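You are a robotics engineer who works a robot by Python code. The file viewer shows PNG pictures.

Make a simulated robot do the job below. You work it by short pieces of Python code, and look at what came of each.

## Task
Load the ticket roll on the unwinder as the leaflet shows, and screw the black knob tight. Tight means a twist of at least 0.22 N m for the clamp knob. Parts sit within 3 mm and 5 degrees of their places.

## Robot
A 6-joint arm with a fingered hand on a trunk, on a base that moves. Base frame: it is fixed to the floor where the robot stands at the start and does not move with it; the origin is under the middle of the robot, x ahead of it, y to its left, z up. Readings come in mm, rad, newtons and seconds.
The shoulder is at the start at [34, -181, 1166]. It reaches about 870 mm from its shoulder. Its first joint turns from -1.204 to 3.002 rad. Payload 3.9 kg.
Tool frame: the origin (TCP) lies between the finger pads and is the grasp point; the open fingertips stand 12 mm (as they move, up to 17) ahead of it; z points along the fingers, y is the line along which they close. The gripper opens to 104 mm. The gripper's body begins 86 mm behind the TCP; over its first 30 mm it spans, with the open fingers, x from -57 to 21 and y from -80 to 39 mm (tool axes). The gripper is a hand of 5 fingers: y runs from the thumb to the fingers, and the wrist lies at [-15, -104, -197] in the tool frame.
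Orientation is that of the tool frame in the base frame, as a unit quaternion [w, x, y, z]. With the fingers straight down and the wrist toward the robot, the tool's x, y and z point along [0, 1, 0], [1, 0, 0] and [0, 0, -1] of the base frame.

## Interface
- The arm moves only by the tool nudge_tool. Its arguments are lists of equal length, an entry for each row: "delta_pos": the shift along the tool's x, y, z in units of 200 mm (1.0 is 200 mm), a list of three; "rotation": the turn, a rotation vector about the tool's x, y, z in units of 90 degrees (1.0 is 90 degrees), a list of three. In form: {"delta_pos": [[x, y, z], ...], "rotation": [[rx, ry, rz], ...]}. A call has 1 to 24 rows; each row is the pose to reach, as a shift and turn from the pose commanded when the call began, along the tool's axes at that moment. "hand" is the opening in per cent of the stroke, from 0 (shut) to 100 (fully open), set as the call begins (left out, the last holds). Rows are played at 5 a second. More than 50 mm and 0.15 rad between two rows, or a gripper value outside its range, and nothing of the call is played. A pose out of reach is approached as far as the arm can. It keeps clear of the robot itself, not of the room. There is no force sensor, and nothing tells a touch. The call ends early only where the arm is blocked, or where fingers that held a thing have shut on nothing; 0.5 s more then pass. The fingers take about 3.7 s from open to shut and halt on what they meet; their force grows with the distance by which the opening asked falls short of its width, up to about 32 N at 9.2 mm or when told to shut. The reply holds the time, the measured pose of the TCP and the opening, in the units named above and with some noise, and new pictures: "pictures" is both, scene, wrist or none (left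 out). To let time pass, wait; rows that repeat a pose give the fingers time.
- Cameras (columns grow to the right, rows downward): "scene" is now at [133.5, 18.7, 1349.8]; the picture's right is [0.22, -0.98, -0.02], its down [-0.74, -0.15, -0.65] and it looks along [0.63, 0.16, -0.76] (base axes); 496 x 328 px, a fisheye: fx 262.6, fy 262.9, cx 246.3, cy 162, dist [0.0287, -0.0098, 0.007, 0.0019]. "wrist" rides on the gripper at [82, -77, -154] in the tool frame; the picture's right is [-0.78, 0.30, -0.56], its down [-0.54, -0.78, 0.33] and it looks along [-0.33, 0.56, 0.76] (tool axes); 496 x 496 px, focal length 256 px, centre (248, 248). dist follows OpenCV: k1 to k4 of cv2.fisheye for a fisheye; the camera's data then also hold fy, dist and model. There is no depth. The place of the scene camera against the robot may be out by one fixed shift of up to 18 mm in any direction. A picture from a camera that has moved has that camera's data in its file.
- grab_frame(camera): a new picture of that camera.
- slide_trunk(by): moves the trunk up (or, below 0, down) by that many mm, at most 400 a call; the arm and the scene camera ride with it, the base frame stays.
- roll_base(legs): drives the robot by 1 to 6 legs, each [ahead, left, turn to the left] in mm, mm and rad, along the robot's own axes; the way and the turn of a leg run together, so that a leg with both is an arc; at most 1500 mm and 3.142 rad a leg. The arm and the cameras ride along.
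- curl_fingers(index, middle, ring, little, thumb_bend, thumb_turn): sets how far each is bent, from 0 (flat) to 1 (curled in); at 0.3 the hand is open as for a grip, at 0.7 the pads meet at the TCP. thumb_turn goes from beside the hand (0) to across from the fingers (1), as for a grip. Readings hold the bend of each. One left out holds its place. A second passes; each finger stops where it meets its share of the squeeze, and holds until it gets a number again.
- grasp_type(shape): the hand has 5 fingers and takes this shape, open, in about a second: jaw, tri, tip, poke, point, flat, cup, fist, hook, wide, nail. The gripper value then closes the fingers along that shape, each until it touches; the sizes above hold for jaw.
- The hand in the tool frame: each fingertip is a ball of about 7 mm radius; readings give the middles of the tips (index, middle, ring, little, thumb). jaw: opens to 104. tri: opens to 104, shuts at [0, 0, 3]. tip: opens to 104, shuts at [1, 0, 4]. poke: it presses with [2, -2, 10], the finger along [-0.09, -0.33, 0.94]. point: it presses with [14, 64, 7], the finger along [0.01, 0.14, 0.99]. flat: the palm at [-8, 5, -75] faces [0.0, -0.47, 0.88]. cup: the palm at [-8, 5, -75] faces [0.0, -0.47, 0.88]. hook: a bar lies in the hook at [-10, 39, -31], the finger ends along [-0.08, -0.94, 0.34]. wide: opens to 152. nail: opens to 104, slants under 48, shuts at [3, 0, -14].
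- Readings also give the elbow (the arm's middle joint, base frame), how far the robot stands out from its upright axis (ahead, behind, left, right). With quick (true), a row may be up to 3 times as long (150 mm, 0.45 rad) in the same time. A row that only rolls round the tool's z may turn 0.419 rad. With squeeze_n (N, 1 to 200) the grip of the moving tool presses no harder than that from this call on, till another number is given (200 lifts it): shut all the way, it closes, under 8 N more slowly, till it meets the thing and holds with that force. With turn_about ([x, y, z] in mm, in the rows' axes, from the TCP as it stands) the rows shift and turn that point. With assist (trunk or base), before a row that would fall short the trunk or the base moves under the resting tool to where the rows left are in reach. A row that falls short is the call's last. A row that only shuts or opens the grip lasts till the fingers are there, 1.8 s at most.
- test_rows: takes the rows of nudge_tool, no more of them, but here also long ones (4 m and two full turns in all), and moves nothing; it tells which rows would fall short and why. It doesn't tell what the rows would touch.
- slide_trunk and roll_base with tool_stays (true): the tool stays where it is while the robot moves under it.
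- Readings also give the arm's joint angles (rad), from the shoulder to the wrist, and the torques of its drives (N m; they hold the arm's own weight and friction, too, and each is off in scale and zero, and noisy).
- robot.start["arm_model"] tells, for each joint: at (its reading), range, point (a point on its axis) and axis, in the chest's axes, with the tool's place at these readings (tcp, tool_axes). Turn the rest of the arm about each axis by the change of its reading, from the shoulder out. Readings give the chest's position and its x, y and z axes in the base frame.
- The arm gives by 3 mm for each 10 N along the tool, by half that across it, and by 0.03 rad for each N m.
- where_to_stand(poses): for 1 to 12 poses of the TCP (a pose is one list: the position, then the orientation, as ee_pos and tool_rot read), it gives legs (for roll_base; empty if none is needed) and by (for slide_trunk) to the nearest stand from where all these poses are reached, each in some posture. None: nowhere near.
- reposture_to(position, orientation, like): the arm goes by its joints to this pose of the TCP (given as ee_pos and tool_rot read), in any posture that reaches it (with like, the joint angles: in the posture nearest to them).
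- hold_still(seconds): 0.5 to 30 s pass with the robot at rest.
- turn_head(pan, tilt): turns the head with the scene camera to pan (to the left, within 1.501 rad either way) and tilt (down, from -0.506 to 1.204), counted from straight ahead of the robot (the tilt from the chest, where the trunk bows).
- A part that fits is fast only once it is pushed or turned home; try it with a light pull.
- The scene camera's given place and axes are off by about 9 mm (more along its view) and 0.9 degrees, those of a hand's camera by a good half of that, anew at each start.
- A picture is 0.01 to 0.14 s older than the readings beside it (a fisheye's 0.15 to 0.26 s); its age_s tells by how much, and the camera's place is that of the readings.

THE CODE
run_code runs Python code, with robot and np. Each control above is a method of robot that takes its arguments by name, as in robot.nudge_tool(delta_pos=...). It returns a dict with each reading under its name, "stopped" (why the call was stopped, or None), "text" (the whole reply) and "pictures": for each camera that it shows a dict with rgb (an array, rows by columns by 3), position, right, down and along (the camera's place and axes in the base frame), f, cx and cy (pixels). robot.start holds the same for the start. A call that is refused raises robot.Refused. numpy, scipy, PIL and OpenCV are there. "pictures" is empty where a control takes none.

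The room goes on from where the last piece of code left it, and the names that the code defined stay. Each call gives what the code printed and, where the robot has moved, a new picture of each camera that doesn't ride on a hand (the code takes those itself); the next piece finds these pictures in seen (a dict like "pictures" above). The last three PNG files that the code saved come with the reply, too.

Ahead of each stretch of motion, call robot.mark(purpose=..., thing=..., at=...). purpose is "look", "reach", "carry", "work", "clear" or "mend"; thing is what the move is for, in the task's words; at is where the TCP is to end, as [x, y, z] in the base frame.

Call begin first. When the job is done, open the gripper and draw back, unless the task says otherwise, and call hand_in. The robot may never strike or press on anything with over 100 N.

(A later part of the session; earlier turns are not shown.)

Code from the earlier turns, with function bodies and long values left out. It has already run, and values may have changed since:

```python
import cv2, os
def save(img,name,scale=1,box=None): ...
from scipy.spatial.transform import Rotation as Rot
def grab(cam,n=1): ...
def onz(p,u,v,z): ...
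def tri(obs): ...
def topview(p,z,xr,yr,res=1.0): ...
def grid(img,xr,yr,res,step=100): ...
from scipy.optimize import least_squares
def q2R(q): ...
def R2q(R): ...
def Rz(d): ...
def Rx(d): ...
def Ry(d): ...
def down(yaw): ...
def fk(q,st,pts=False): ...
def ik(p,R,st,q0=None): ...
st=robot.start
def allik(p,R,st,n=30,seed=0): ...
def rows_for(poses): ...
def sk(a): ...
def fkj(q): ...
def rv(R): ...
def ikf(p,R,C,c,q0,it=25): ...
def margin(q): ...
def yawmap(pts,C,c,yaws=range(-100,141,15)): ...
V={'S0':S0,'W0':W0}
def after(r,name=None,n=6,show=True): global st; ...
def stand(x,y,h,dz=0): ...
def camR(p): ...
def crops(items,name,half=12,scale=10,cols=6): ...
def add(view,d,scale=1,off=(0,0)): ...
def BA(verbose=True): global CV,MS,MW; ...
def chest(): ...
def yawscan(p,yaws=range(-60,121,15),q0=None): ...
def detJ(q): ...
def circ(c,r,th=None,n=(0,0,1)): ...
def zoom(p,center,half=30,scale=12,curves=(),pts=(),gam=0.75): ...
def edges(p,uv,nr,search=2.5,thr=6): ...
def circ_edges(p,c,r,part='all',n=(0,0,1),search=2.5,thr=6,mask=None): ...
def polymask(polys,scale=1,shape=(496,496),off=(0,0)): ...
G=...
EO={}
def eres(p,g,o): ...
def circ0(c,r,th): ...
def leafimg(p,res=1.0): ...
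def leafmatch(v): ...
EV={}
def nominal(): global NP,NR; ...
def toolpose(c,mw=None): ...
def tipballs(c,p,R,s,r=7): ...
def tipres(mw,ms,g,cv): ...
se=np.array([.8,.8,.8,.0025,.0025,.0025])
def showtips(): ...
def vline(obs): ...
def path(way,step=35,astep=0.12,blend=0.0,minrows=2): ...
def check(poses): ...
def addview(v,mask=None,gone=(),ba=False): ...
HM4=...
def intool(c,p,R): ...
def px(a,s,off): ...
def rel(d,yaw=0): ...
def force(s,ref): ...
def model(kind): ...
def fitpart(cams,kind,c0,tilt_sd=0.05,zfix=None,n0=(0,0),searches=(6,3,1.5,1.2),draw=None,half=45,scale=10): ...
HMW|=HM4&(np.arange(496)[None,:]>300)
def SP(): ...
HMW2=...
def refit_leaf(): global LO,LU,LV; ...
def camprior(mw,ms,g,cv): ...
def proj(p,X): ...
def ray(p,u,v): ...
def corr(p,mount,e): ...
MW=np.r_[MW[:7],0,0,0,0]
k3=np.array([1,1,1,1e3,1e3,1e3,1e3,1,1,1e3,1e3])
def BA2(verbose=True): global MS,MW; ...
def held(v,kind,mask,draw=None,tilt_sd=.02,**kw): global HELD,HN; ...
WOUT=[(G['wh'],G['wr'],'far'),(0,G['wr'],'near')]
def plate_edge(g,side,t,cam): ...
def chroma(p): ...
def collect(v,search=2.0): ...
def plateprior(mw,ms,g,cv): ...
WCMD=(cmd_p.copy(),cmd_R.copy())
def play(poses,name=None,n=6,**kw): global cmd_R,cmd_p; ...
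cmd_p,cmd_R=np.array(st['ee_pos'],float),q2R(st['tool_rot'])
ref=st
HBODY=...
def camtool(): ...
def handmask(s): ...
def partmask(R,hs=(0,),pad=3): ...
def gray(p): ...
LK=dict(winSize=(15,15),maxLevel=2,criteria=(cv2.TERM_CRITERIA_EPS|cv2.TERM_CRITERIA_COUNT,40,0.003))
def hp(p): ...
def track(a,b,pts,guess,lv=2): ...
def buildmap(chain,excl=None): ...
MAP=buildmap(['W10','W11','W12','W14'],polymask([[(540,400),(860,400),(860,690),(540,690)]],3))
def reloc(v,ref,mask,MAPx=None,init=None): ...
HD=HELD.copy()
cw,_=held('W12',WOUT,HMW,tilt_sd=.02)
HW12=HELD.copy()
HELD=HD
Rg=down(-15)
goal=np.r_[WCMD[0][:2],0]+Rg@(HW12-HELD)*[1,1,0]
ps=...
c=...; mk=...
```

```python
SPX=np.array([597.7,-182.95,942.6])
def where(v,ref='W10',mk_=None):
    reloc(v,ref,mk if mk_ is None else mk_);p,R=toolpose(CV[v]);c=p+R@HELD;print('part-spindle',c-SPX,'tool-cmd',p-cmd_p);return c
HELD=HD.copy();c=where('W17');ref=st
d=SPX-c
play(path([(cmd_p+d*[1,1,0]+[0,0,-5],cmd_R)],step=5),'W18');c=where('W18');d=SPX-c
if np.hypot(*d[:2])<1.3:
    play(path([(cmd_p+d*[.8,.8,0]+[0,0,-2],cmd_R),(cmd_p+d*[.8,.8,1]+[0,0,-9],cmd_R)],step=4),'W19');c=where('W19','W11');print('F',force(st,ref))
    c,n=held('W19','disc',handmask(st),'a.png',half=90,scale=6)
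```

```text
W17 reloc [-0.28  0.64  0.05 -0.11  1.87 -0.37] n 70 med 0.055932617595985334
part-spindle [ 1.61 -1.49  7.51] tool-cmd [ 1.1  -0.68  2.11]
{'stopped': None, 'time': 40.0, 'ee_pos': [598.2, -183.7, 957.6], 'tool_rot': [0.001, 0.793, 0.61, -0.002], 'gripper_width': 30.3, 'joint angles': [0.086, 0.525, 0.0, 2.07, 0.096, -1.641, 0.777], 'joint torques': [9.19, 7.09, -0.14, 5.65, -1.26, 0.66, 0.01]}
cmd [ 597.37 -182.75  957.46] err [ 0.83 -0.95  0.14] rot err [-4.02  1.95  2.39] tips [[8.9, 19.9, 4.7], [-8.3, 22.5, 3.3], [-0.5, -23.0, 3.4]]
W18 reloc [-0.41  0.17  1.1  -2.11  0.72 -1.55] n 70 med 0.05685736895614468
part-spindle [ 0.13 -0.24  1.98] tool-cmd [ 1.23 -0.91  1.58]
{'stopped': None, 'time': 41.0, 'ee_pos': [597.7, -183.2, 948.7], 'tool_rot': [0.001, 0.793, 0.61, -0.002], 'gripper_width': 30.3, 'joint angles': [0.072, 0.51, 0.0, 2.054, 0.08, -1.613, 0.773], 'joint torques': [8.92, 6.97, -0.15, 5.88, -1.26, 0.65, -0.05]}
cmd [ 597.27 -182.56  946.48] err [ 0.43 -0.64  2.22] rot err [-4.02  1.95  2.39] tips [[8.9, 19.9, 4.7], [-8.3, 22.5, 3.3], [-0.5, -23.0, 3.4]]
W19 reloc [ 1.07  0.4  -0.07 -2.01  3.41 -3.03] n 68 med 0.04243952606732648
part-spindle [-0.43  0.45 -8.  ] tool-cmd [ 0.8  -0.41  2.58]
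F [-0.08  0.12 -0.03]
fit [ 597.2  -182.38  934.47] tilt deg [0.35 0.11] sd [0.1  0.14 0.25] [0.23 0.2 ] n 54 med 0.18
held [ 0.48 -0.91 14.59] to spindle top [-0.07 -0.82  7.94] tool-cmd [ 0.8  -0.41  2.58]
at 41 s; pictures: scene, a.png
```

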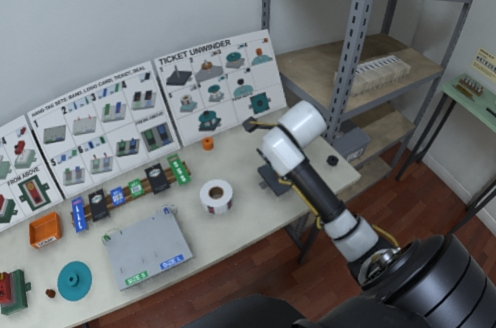

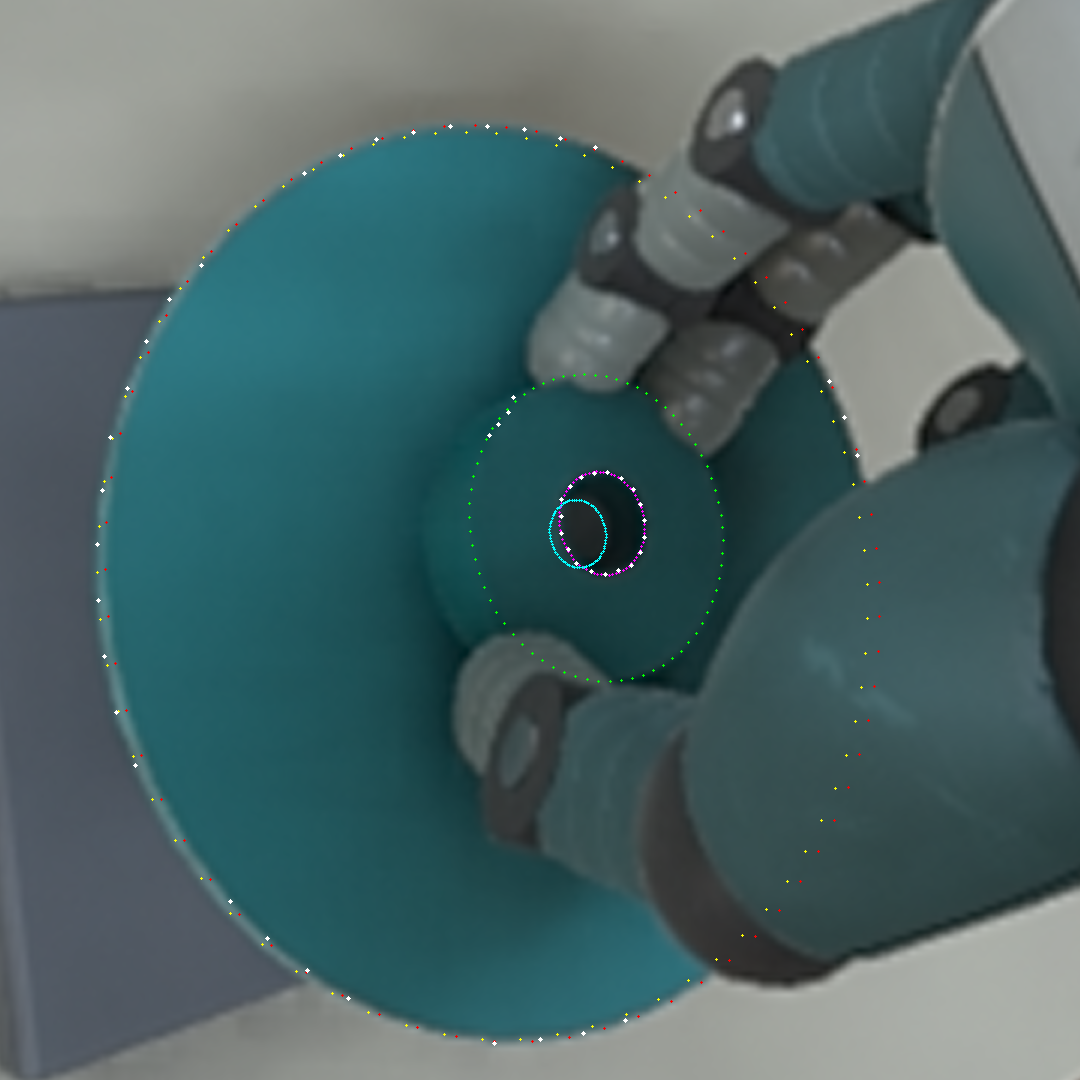

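```python
DOUT=[(G['dt'],G['dR'],'far'),(0,G['dR'],'near')]
ref=st
play(path([(cmd_p+[.5,-.5,-2],cmd_R),(cmd_p+[.5,-.5,-13],cmd_R)],step=4),'W20');c=where('W20','W12');F=force(st,ref);print('F',F)
c,n=held('W20',DOUT,handmask(st),'a.png',half=90,scale=6)
if c[2]<923.5 and F[2]<2.5:
    d=SPX-c
    play(path([(cmd_p+d*[.5,.5,0]+[0,0,875.0-c[2]],cmd_R)],step=10),'W21');F=force(st,ref);print('F',F)
    addview('W21',mk,gone=('washer','A'));EO.pop('W21')
    c,n=held('W21',DOUT,handmask(st),'b.png',half=90,scale=6);print(c[2]-G['zt'])
```

```text
{'stopped': None, 'time': 42.2, 'ee_pos': [599.0, -184.7, 934.4], 'tool_rot': [0.001, 0.793, 0.61, -0.002], 'gripper_width': 30.2, 'joint angles': [0.056, 0.494, 0.0, 2.025, 0.063, -1.569, 0.77], 'joint torques': [8.93, 7.21, -0.27, 5.53, -1.29, 0.66, -0.05]}
cmd [ 597.77 -183.06  933.48] err [ 1.23 -1.64  0.92] rot err [-4.02  1.95  2.39] tips [[8.9, 19.9, 4.7], [-8.3, 22.5, 3.3], [-0.5, -23.0, 3.4]]
W20 reloc [ 0.6  -0.12  0.78 -0.62  4.11 -1.98] n 69 med 0.07064515263039084
part-spindle [  0.16   0.06 -22.07] tool-cmd [ 0.94 -0.43  1.64]
F [-0.75  0.4   0.72]
fit [ 597.77 -182.76  920.2 ] tilt deg [-0.09 -0.15] sd [0.08 0.11 0.23] [0.33 0.25] n 30 med 0.1
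held [ 0.58 -1.03 14.92] to spindle top [-0.64 -0.44 22.21] tool-cmd [ 0.94 -0.43  1.64]
{'stopped': None, 'time': 43.8, 'ee_pos': [598.4, -183.6, 888.8], 'tool_rot': [0.002, 0.793, 0.61, -0.002], 'gripper_width': 29.8, 'joint angles': [0.014, 0.436, 0.0, 1.93, 0.002, -1.435, 0.761], 'joint torques': [8.47, 7.24, -0.14, 6.71, -1.15, 0.58, 0.01]}
cmd [ 597.73 -183.15  888.28] err [ 0.67 -0.45  0.52] rot err [-5.61  0.74  2.39] tips [[8.9, 19.9, 4.7], [-7.7, 20.6, 2.2], [-0.2, -23.5, 2.9]]
F [ 2.01 -1.03 -1.63]
W21 corr [ 0.58  0.56 -0.3  -0.69  0.72 -3.12] n 63 leaf 4 med 0.11856004383320175
fit [ 597.61 -182.75  875.26] tilt deg [-0.58  0.37] sd [0.07 0.11 0.22] [0.31 0.4 ] n 32 med 0.11
held [ 0.41 -1.22 14.83] to spindle top [-0.48 -0.44 67.15] tool-cmd [ 1.02 -0.22  1.8 ]
24.31273667631092
at 44 s; pictures: scene, a.png, b.png
```

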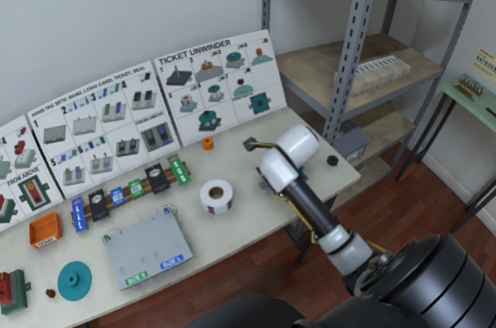

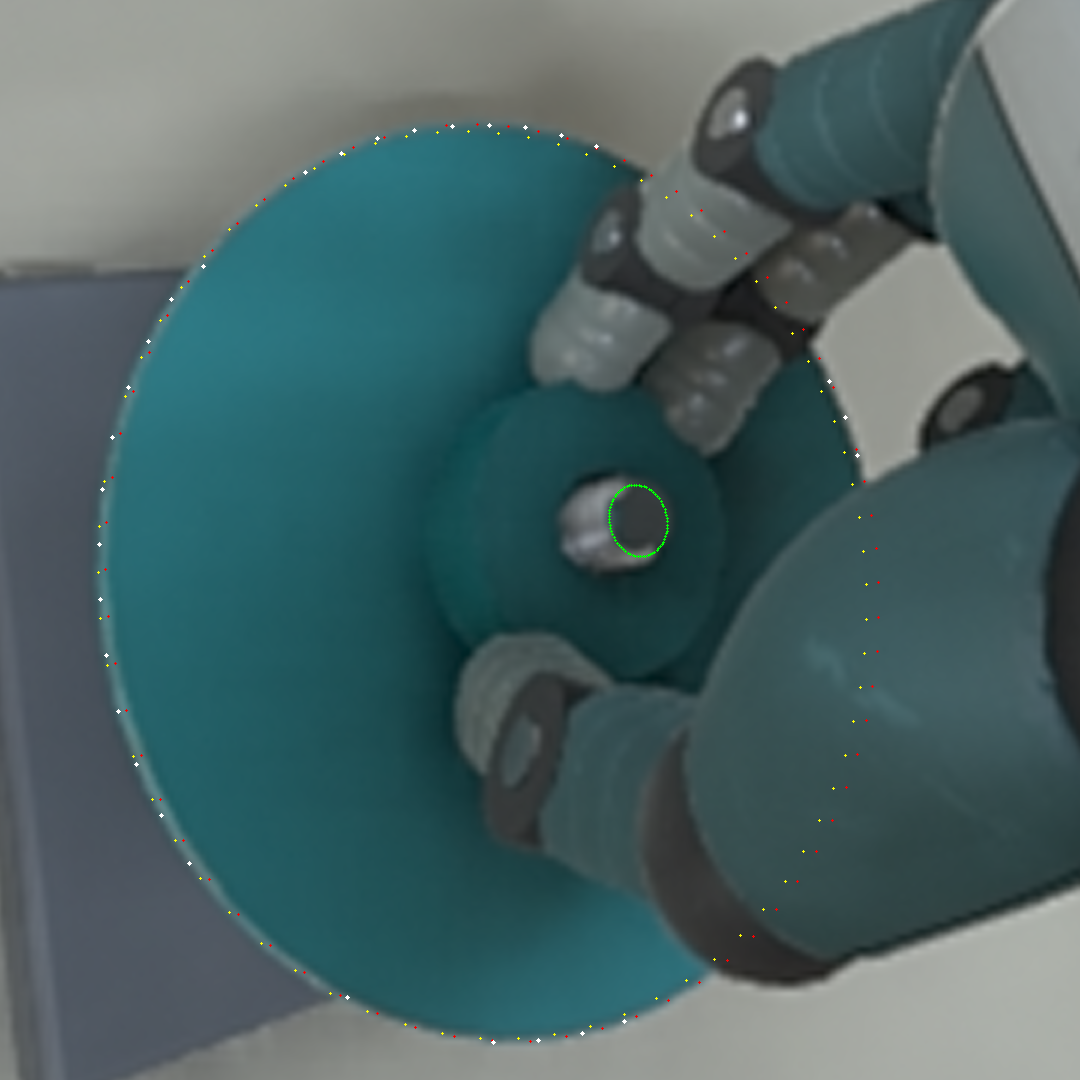

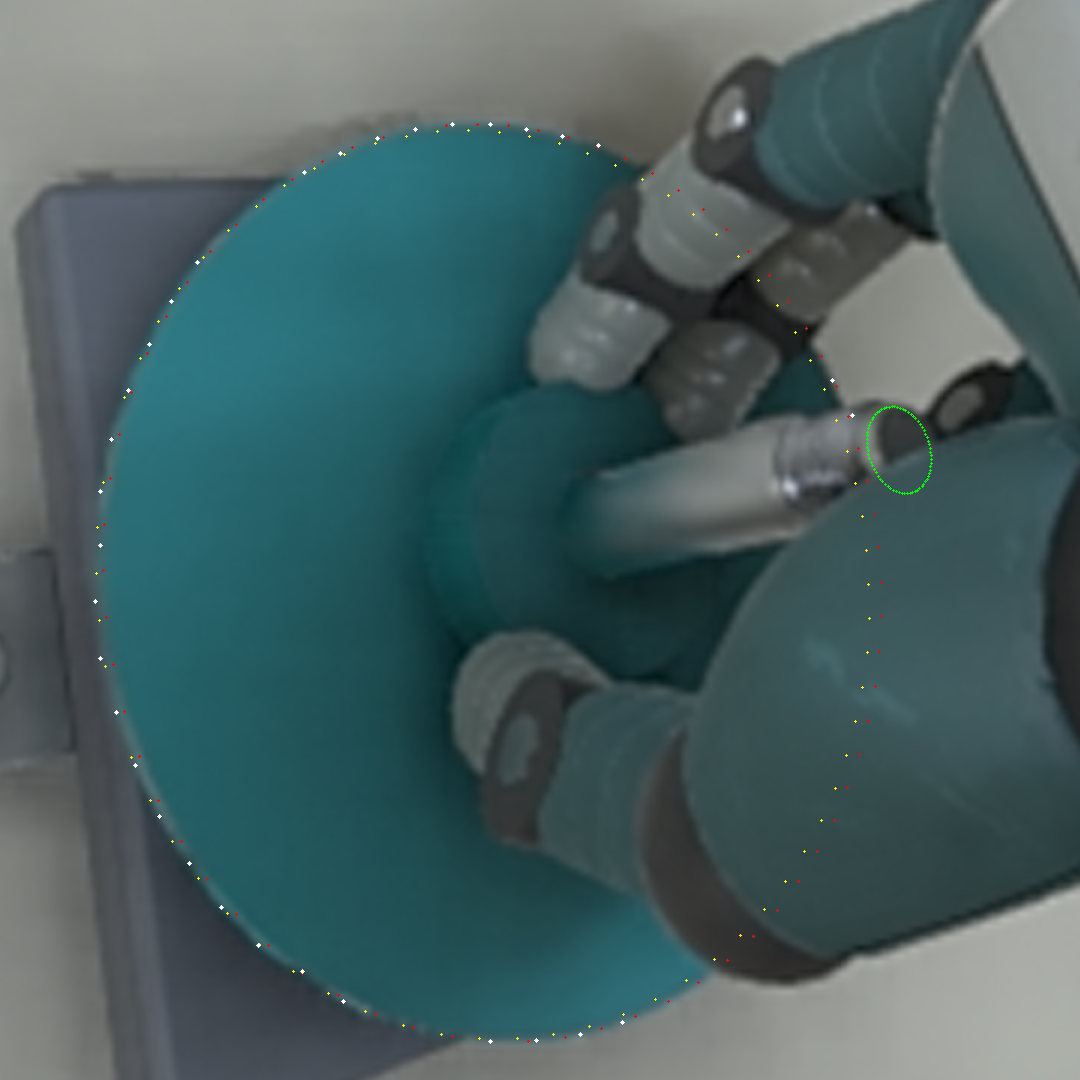

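```python
ref=st
play([(cmd_p+[0,0,-1.5],cmd_R)]);print('F',force(st,ref))
robot.mark(purpose='clear',thing='lower disc of the unwinder',at=[598,-183,975])
play([(cmd_p+[0,0,2],cmd_R)],hand=45)
DCMD=cmd_p.copy()
yawscan((G['sx'],G['sy'],871),range(-45,0,5))
Rg=down(-25);goal=np.array([G['sx'],G['sy'],900])-Rg@[0,-1.2,0]+[-2,-1,0]
robot.mark(purpose='reach',thing='orange sleeve of the unwinder',at=[goal[0],goal[1],871])
ps=path([(np.r_[cmd_p[:2],980],cmd_R),(np.array([660,-105,975]),down(-18)),(goal+[-8,-8,25],Rg),(goal,Rg)],step=32,blend=.7)
if check(ps+[(goal-[0,0,30],Rg)]):
    play(ps,'W22');addview('W22',handmask(st),gone=('washer','A','plate'))
    save(V['W22']['rgb'],'a.png',3);save(V['S22']['rgb'],'b.png',8,(180,90,350,230))
    p,R=toolpose(CV['W22']);print(p-cmd_p,'sleeve in tool',R.T@(np.array([G['sx'],G['sy'],G['zt']])-p))
```

```text
{'stopped': None, 'time': 44.1, 'ee_pos': [598.5, -183.6, 888.5], 'tool_rot': [0.002, 0.793, 0.61, -0.002], 'gripper_width': 29.8, 'joint angles': [0.012, 0.435, 0.0, 1.93, 0.0, -1.433, 0.761], 'joint torques': [7.55, 5.9, -0.17, 5.38, -1.0, 0.5, -0.06]}
cmd [ 597.73 -183.15  886.78] err [ 0.77 -0.45  1.72] rot err [-5.61  0.74  2.39] tips [[8.9, 19.9, 4.7], [-7.7, 20.6, 2.2], [-0.2, -23.5, 2.9]]
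F [-1.66  0.8   3.56]
{'stopped': None, 'time': 44.8, 'ee_pos': [598.9, -183.6, 888.8], 'tool_rot': [0.001, 0.793, 0.61, -0.002], 'gripper_width': 36.6, 'joint angles': [0.016, 0.435, 0.0, 1.929, 0.002, -1.436, 0.759], 'joint torques': [8.79, 6.19, -0.13, 6.24, -1.24, 0.63, -0.06]}
cmd [ 597.73 -183.15  888.78] err [ 1.17 -0.45  0.02] rot err [-4.02  1.95  2.39] tips [[9.2, 22.8, 3.8], [-6.9, 25.0, 2.6], [0.0, -26.8, 3.3]]
   -45 [ 0.99 -0.08  0.    0.35 -0.71 -1.19  1.47] sv 27 elbow [ 387.   -5. 1133.]
   -40 [ 0.92 -0.08  0.    0.48 -0.69 -1.19  1.35] sv 40 elbow [ 377.  -10. 1114.]
   -35 [ 0.88 -0.07  0.    0.58 -0.66 -1.17  1.23] sv 49 elbow [ 370.  -15. 1101.]
   -30 [ 0.84 -0.07  0.    0.66 -0.62 -1.15  1.12] sv 57 elbow [ 364.  -20. 1090.]
   -25 [ 0.81 -0.06  0.    0.72 -0.58 -1.13  1.01] sv 63 elbow [ 359.  -25. 1082.]
   -20 [ 0.78 -0.05  0.    0.78 -0.53 -1.11  0.9 ] sv 68 elbow [ 355.  -30. 1076.]
   -15 [ 0.76 -0.04  0.    0.83 -0.47 -1.09  0.79] sv 72 elbow [ 352.  -35. 1070.]
   -10 [ 0.74 -0.03  0.    0.87 -0.41 -1.07  0.68] sv 76 elbow [ 350.  -40. 1066.]
   -5 [ 0.73 -0.01  0.    0.91 -0.34 -1.06  0.57] sv 79 elbow [ 349.  -45. 1062.]
rows 14 err 0.1 sv 57.0 margin 0.31 q [ 0.8  -0.06  0.    0.73 -0.58 -1.13  1.01]
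every row is in reach
{'stopped': None, 'time': 48.7, 'ee_pos': [755.9, 23.3, 900.8], 'tool_rot': [0.0, 0.844, 0.537, -0.002], 'gripper_width': 47.0, 'joint angles': [0.796, -0.066, 0.0, 0.857, -0.56, -1.239, 0.942], 'joint torques': [19.52, 0.32, -0.03, 7.16, -1.13, 0.36, -0.07]}
cmd [755.39  24.38 900.  ] err [ 0.51 -1.08  0.8 ] rot err [-2.15  3.37 -1.16] tips [[9.3, 29.8, 3.5], [-7.7, 30.1, 4.2], [-0.2, -32.9, 2.4]]
W22 corr [ 1.07 -0.89 -0.36 -3.34 -0.77  1.73] n 101 leaf 16 med 0.11094036664394478
[ 1.16 -2.77  0.91] sleeve in tool [ 4.13 -2.   49.94]
at 49 s; pictures: scene, a.png, b.png
```

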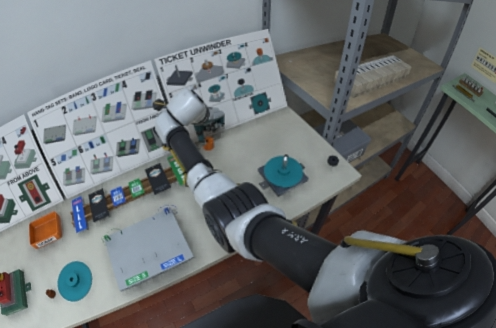

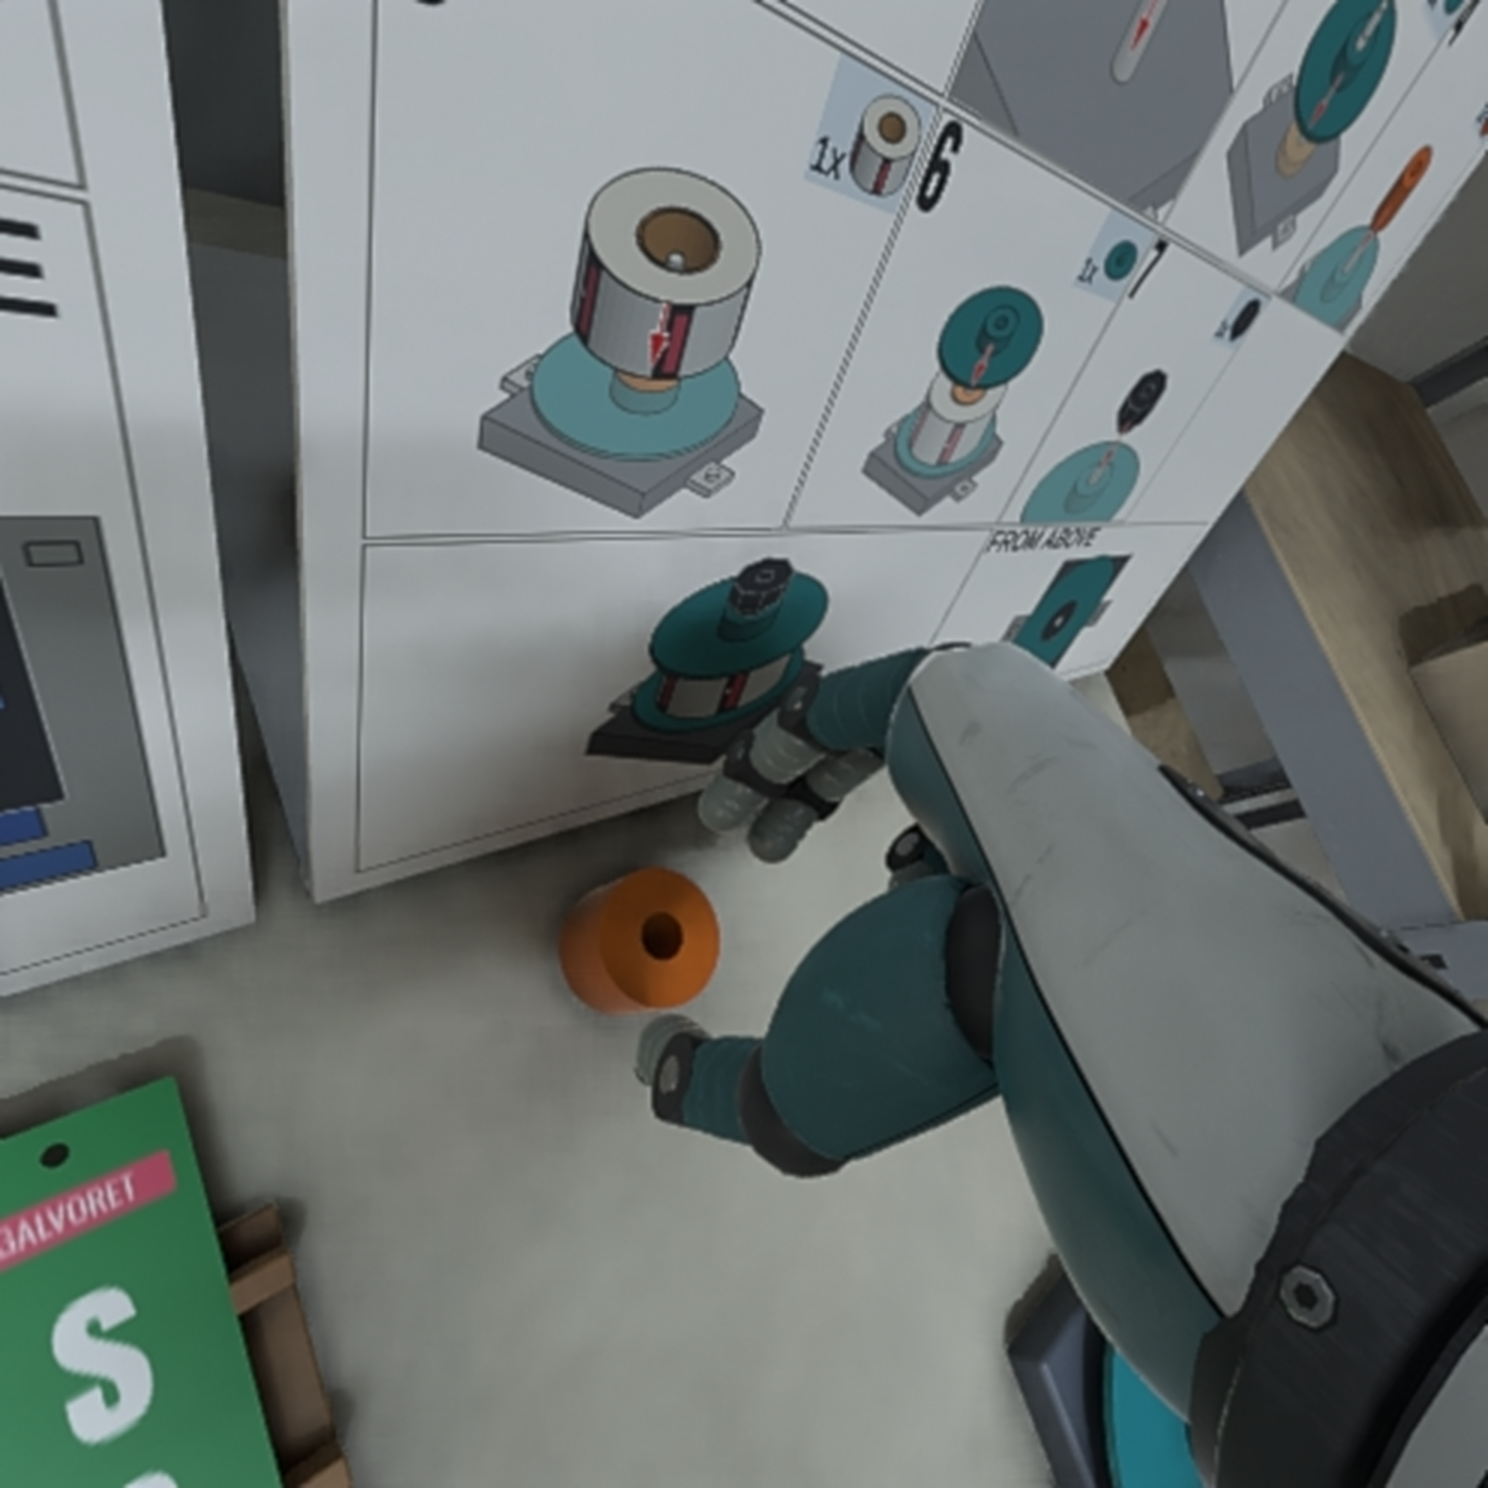

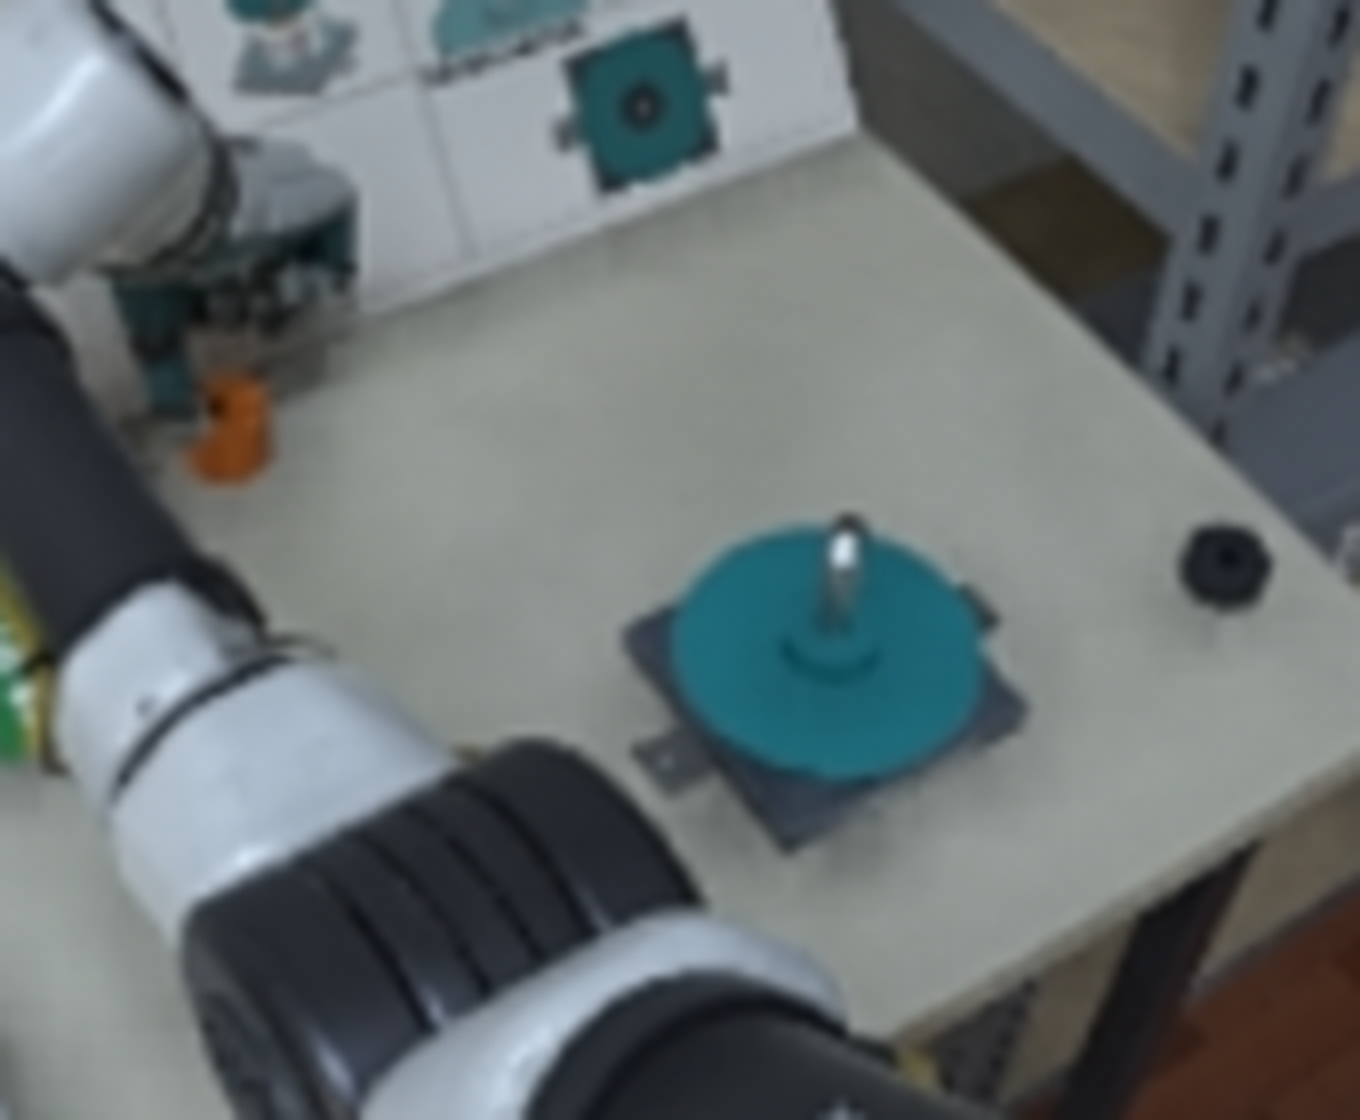

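```python
HELD=np.array([4.1,-2,49.9]);c,n=held('W22','sleeve',handmask(st),'b.png',tilt_sd=.003,zfix=G['zt'],scale=7)
d=HELD-[0.2,-1.2,21];print(d);ref=st
play(path([rel(d*[1,1,.3]),rel(d)],step=12));print('F',force(st,ref))
play([(cmd_p,cmd_R)],'W23',hand=0,squeeze_n=10)
HELD=np.array([0.2,-1.2,21])
addview('W23',handmask(st)|partmask(19,(0,26)),gone=('washer','A','plate','sleeve'));EO.pop('W23')
c,n=held('W23','sleeve',handmask(st),'a.png',tilt_sd=.05);print(c[2]-G['zt'])
```

```text
fit [756.32  25.93 850.95] tilt deg [-0.03 -0.1 ] sd [0.07 0.07 0.05] [0.14 0.14] n 78 med 0.08
held [ 4.16 -2.   49.94] to spindle top [-159.18 -209.12   91.45] tool-cmd [ 1.16 -2.77  0.91]
[ 3.96 -0.8  28.94]
{'stopped': None, 'time': 49.8, 'ee_pos': [757.7, 28.5, 871.1], 'tool_rot': [0.001, 0.844, 0.537, -0.004], 'gripper_width': 47.0, 'joint angles': [0.81, -0.066, 0.0, 0.73, -0.585, -1.147, 1.009], 'joint torques': [20.7, -0.19, -0.35, 7.26, -1.33, 0.49, 0.01]}
cmd [756.34  28.31 871.06] err [1.36 0.19 0.04] rot err [-5.98  5.67 -1.16] tips [[9.3, 29.8, 3.5], [-7.7, 30.1, 4.2], [-0.2, -32.9, 2.4]]
F [-0.45 -0.1  -1.16]
{'stopped': None, 'time': 51.5, 'ee_pos': [758.4, 27.8, 872.6], 'tool_rot': [0.0, 0.844, 0.536, -0.002], 'gripper_width': 29.5, 'joint angles': [0.81, -0.066, 0.0, 0.731, -0.585, -1.147, 1.009], 'joint torques': [20.05, 0.15, -0.25, 7.02, -1.18, 0.29, -0.08]}
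cmd [756.34  28.31 871.06] err [ 2.06 -0.51  1.54] rot err [-2.15  3.37 -2.85] tips [[9.1, 19.8, 3.9], [-8.0, 22.2, 3.7], [0.1, -24.3, 3.0]]
W23 corr [-0.35 -1.31 -0.25 -2.38  1.4   1.97] n 40 leaf 17 med 0.223728701516643
fit [756.63  25.62 851.83] tilt deg [-0.32 -0.21] sd [0.19 0.25 0.43] [0.39 0.23] n 51 med 0.11
held [-0.88 -0.99 20.48] to spindle top [-159.5  -208.81   90.58] tool-cmd [ 1.69 -2.19  1.24]
0.8820042108128519
at 52 s; pictures: scene, b.png, a.png
```

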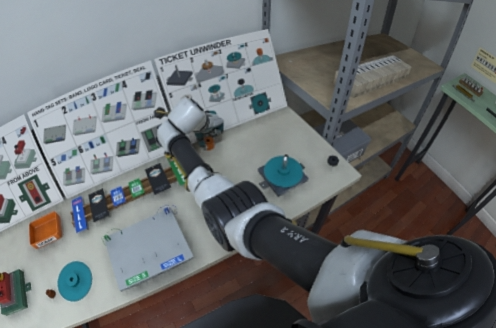

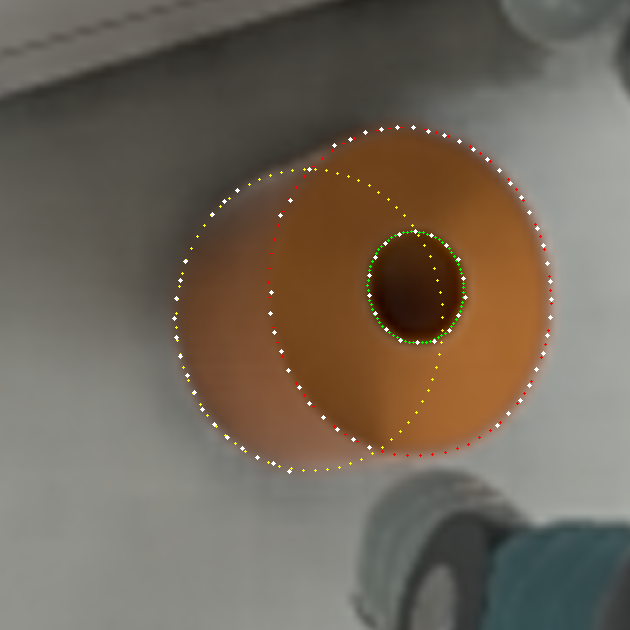

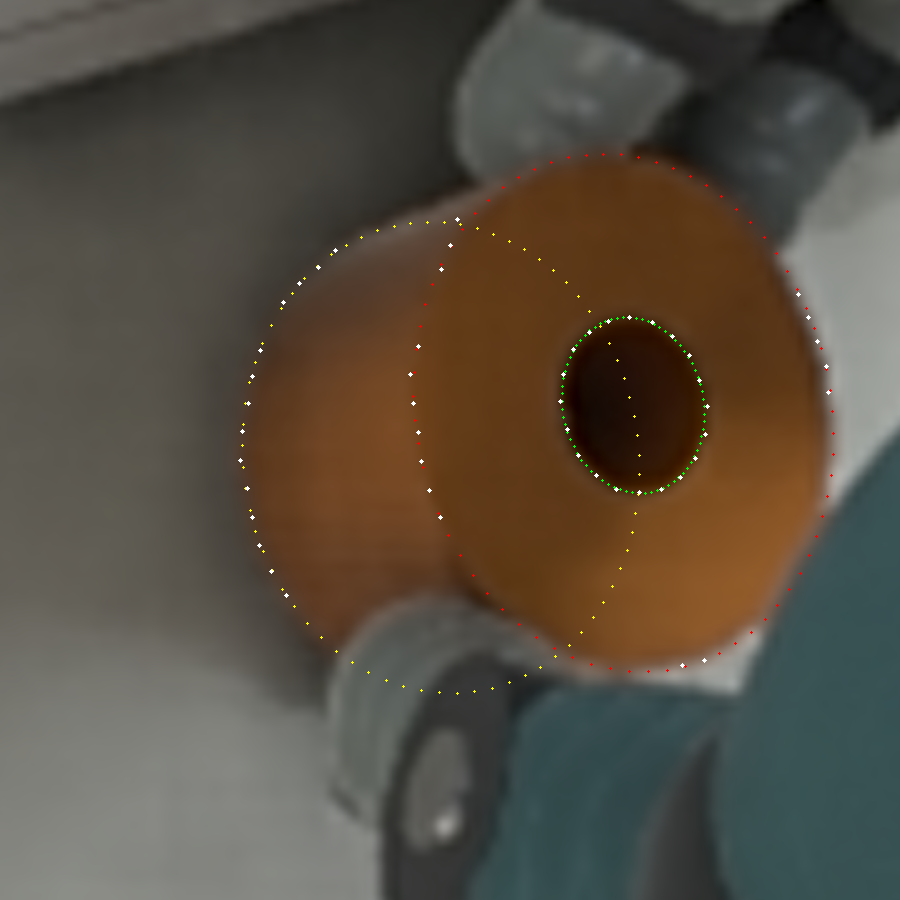

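```python
MAP=[m for m in MAP if np.hypot(m[0][0]-756,m[0][1]-26)>35 and np.hypot(m[0][0]-598,m[0][1]+183)>62];print(len(MAP))
Rg=down(-15);goal=SPX+[0,0,6]-Rg@HELD-[0.6,0.2,1.2]
robot.mark(purpose='carry',thing='orange sleeve of the unwinder',at=[goal[0],goal[1],910])
ps=path([(cmd_p+[-3,-2,14],cmd_R),(np.array([715,-25,945]),down(-22)),(np.array([660,-100,goal[2]+12]),down(-18)),(goal+[9,12,10],Rg),(goal,Rg)],step=26,blend=.6)
if check(ps):
    play(ps,'W24');mk=handmask(st)|partmask(19,(0,26))|polymask([[(380,780),(760,780),(760,1230),(380,1230)]],3)
    c=where('W24');c,n=held('W24','sleeve',handmask(st),'a.png',tilt_sd=.05);print(c-SPX)
    save(V['W24']['rgb'],'b.png',2)
```

```text
66
rows 13 err 0.0 sv 55.0 margin 0.3 q [ 0.09  0.55  0.    2.08  0.13 -1.65  0.8 ]
every row is in reach
{'stopped': None, 'time': 54.8, 'ee_pos': [599.1, -183.1, 967.9], 'tool_rot': [0.0, 0.793, 0.61, 0.002], 'gripper_width': 28.8, 'joint angles': [0.101, 0.541, 0.0, 2.087, 0.115, -1.663, 0.787], 'joint torques': [10.0, 7.76, -0.07, 5.31, -1.03, 0.54, -0.02]}
cmd [ 598.29 -182.55  967.88] err [ 0.81 -0.55  0.02] rot err [ 2.43 -3.17  2.39] tips [[8.9, 18.8, 4.3], [-9.3, 22.1, 4.0], [0.1, -24.3, 3.0]]
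W24 reloc [ 0.76  0.26  0.34 -3.9   3.11 -1.27] n 63 med 0.06765416603653307
part-spindle [ 0.83 -0.29  6.76] tool-cmd [ 1.44 -0.08  1.96]
fit [ 597.94 -182.86  949.86] tilt deg [ 0.19 -1.58] sd [0.24 0.24 0.45] [0.4 0.2] n 49 med 0.07
held [-0.67 -1.67 19.99] to spindle top [-0.8  -0.34 -7.45] tool-cmd [ 1.44 -0.08  1.96]
[0.24 0.09 7.26]
at 55 s; pictures: scene, a.png, b.png
```

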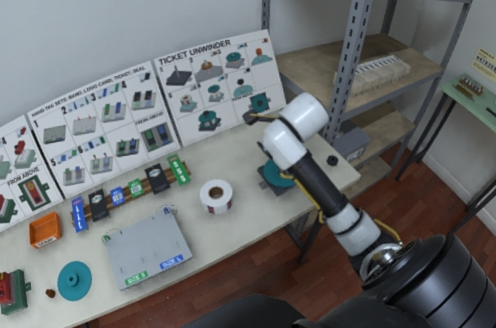

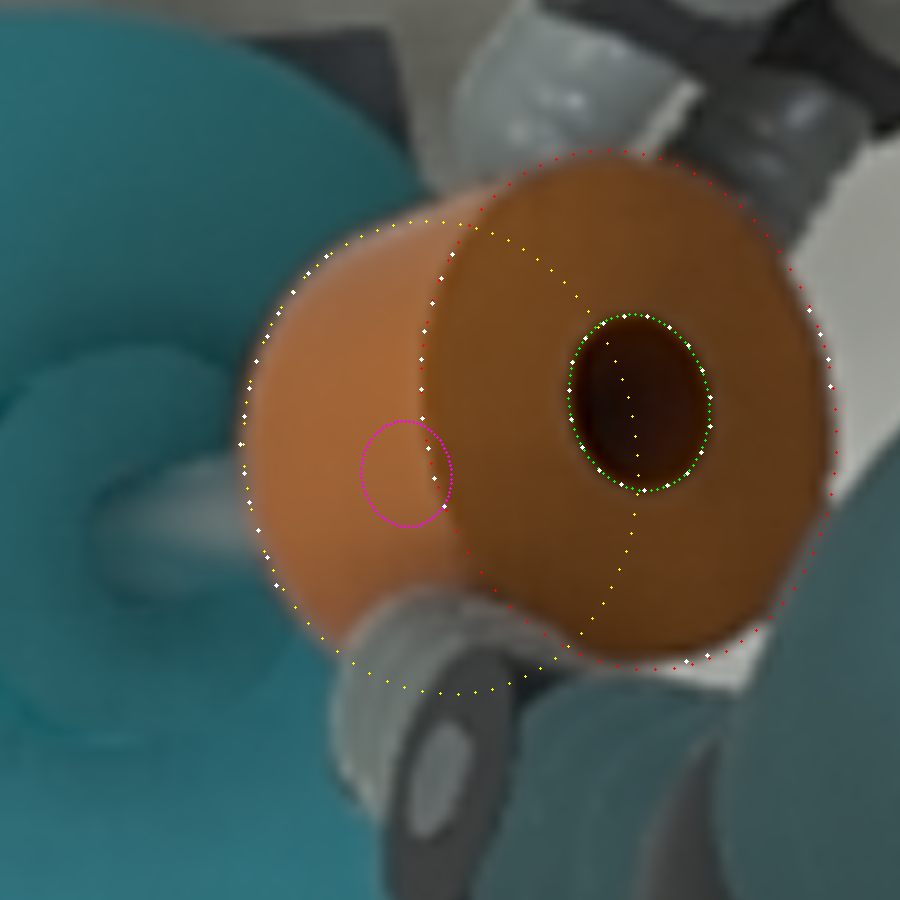

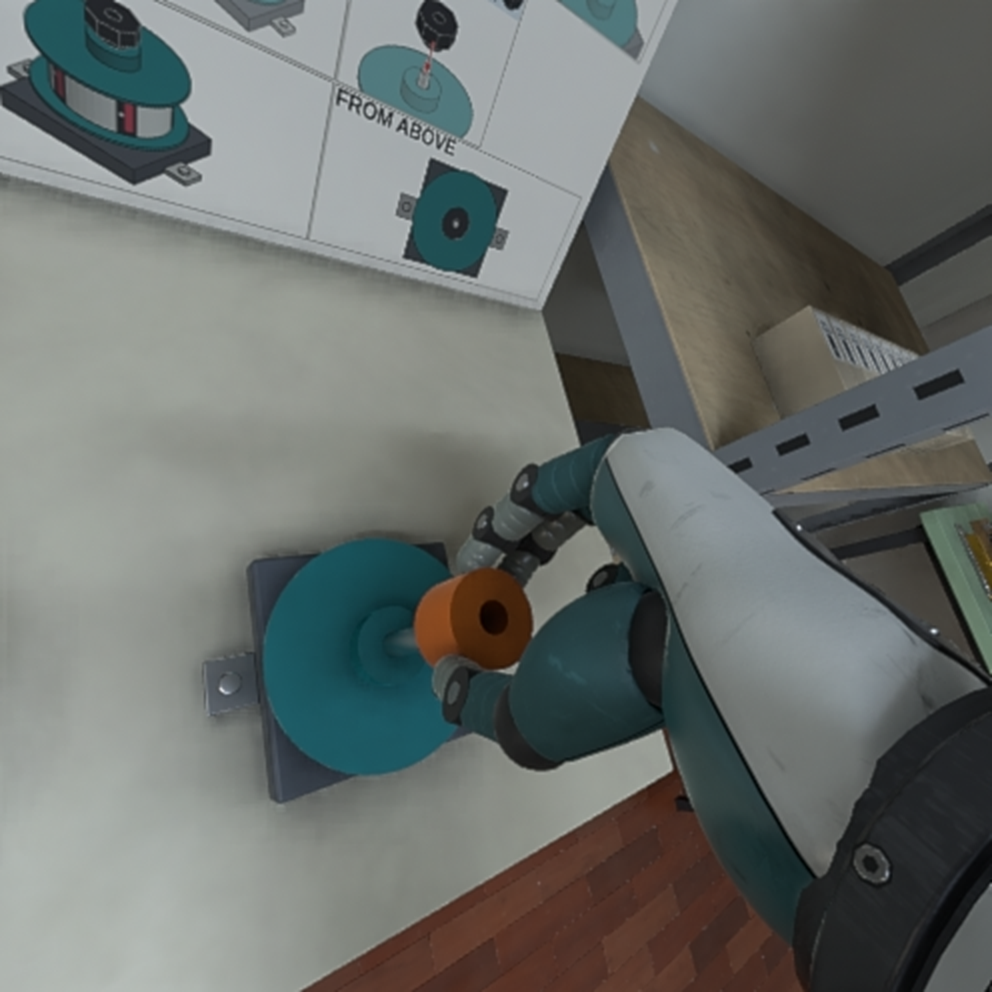

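```python
SPX=np.array([597.7,-182.85,942.6]);ref=st;H0=HELD.copy()
SOUT=[(G['sh'],G['sr'],'all'),(0,G['sr'],'near')]
play(path([(cmd_p+[-.2,-.2,-16],cmd_R)],step=5),'W25');c=where('W25');F=force(st,ref);print('F',F)
c,n=held('W25','sleeve',handmask(st),tilt_sd=.05);print(c-SPX)
if abs(HELD[2]-H0[2])<1.5 and F[2]<2.5:
    d=(SPX-c)*[.7,.7,0]
    play(path([(cmd_p+d+[0,0,-2],cmd_R),(cmd_p+d+[0,0,-12],cmd_R)],step=4),'W26');c=where('W26','W11');F=force(st,ref);print('F',F)
    c,n=held('W26',SOUT,handmask(st),'a.png',tilt_sd=.05);print(c-SPX)
    if c[2]<924 and F[2]<2.5:
        d=(SPX-c)*[.5,.5,0]
        play(path([(cmd_p+d+[0,0,889.8-c[2]],cmd_R)],step=9),'W27');F=force(st,ref);print('F',F);c=where('W27','W14')
        c,n=held('W27',SOUT,handmask(st),'b.png',tilt_sd=.05);print(c-SPX,c[2]-G['zt'])
```

```text
{'stopped': None, 'time': 56.0, 'ee_pos': [598.9, -183.3, 953.9], 'tool_rot': [0.0, 0.793, 0.61, 0.002], 'gripper_width': 28.8, 'joint angles': [0.075, 0.524, 0.0, 2.063, 0.094, -1.618, 0.785], 'joint torques': [9.07, 7.15, -0.25, 5.65, -1.26, 0.59, -0.05]}
cmd [ 598.09 -182.75  951.88] err [ 0.81 -0.55  2.02] rot err [ 2.43 -3.17  2.39] tips [[8.9, 18.8, 4.3], [-9.3, 22.1, 4.0], [0.1, -24.3, 3.0]]
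W25 reloc [ 0.87  0.24  0.49 -2.54  3.69 -2.6 ] n 63 med 0.0410101379824539
part-spindle [-0.76 -0.8  -8.52] tool-cmd [ 0.65 -0.68  2.18]
F [-0.08  0.75 -0.34]
fit [ 596.56 -183.12  934.65] tilt deg [ 0.67 -1.98] sd [0.22 0.22 0.4 ] [0.39 0.19] n 49 med 0.08
held [-0.25 -2.17 19.42] to spindle top [ 0.57 -0.07  7.76] tool-cmd [ 0.65 -0.68  2.18]
[-1.14 -0.27 -7.95]
{'stopped': None, 'time': 57.4, 'ee_pos': [598.9, -182.4, 940.0], 'tool_rot': [-0.001, 0.793, 0.61, 0.001], 'gripper_width': 28.3, 'joint angles': [0.063, 0.508, 0.0, 2.037, 0.079, -1.581, 0.78], 'joint torques': [9.38, 7.67, -0.18, 5.13, -1.53, 0.52, -0.1]}
cmd [ 598.88 -182.56  939.88] err [0.02 0.16 0.12] rot err [ 2.8  -0.37  2.39] tips [[8.9, 18.8, 4.3], [-8.9, 20.4, 4.0], [0.1, -24.3, 3.0]]
W26 reloc [ 1.26 -0.53  0.1  -2.5   3.59 -2.48] n 61 med 0.047970294217947185
part-spindle [ -0.29   0.26 -20.03] tool-cmd [ 0.73 -0.33  2.1 ]
F [-0.95  2.24 -0.02]
fit [ 597.31 -181.55  922.29] tilt deg [-0.53 -4.97] sd [0.21 0.24 0.48] [0.47 0.2 ] n 31 med 0.06
held [ 0.73 -2.52 19.71] to spindle top [-0.18 -1.65 20.12] tool-cmd [ 0.73 -0.33  2.1 ]
[ -0.39   1.3  -20.31]
{'stopped': None, 'time': 58.9, 'ee_pos': [600.2, -182.7, 909.9], 'tool_rot': [0.0, 0.793, 0.61, 0.003], 'gripper_width': 28.2, 'joint angles': [0.026, 0.469, 0.0, 1.974, 0.037, -1.485, 0.775], 'joint torques': [7.67, 7.94, -0.06, 3.7, -1.48, -0.2, -0.27]}
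cmd [ 599.08 -183.21  907.4 ] err [1.12 0.51 2.5 ] rot err [ 3.65 -4.76  2.39] tips [[8.9, 18.8, 4.3], [-9.3, 20.3, 3.5], [1.6, -24.5, 3.1]]
F [0.63 4.35 2.61]
W27 reloc [ 1.54  0.64  0.79 -2.16  2.39 -2.15] n 42 med 0.0940469041412797
part-spindle [ -0.09   1.33 -51.05] tool-cmd [0.75 0.34 3.86]
fit [ 597.57 -182.5   891.15] tilt deg [-0.53 -1.  ] sd [0.36 0.34 0.64] [0.68 0.27] n 29 med 0.16
held [-0.23 -2.31 20.11] to spindle top [-0.44 -0.7  51.26] tool-cmd [0.75 0.34 3.86]
[ -0.13   0.35 -51.45] 40.20106937220453
at 59 s; pictures: scene, a.png, b.png
```

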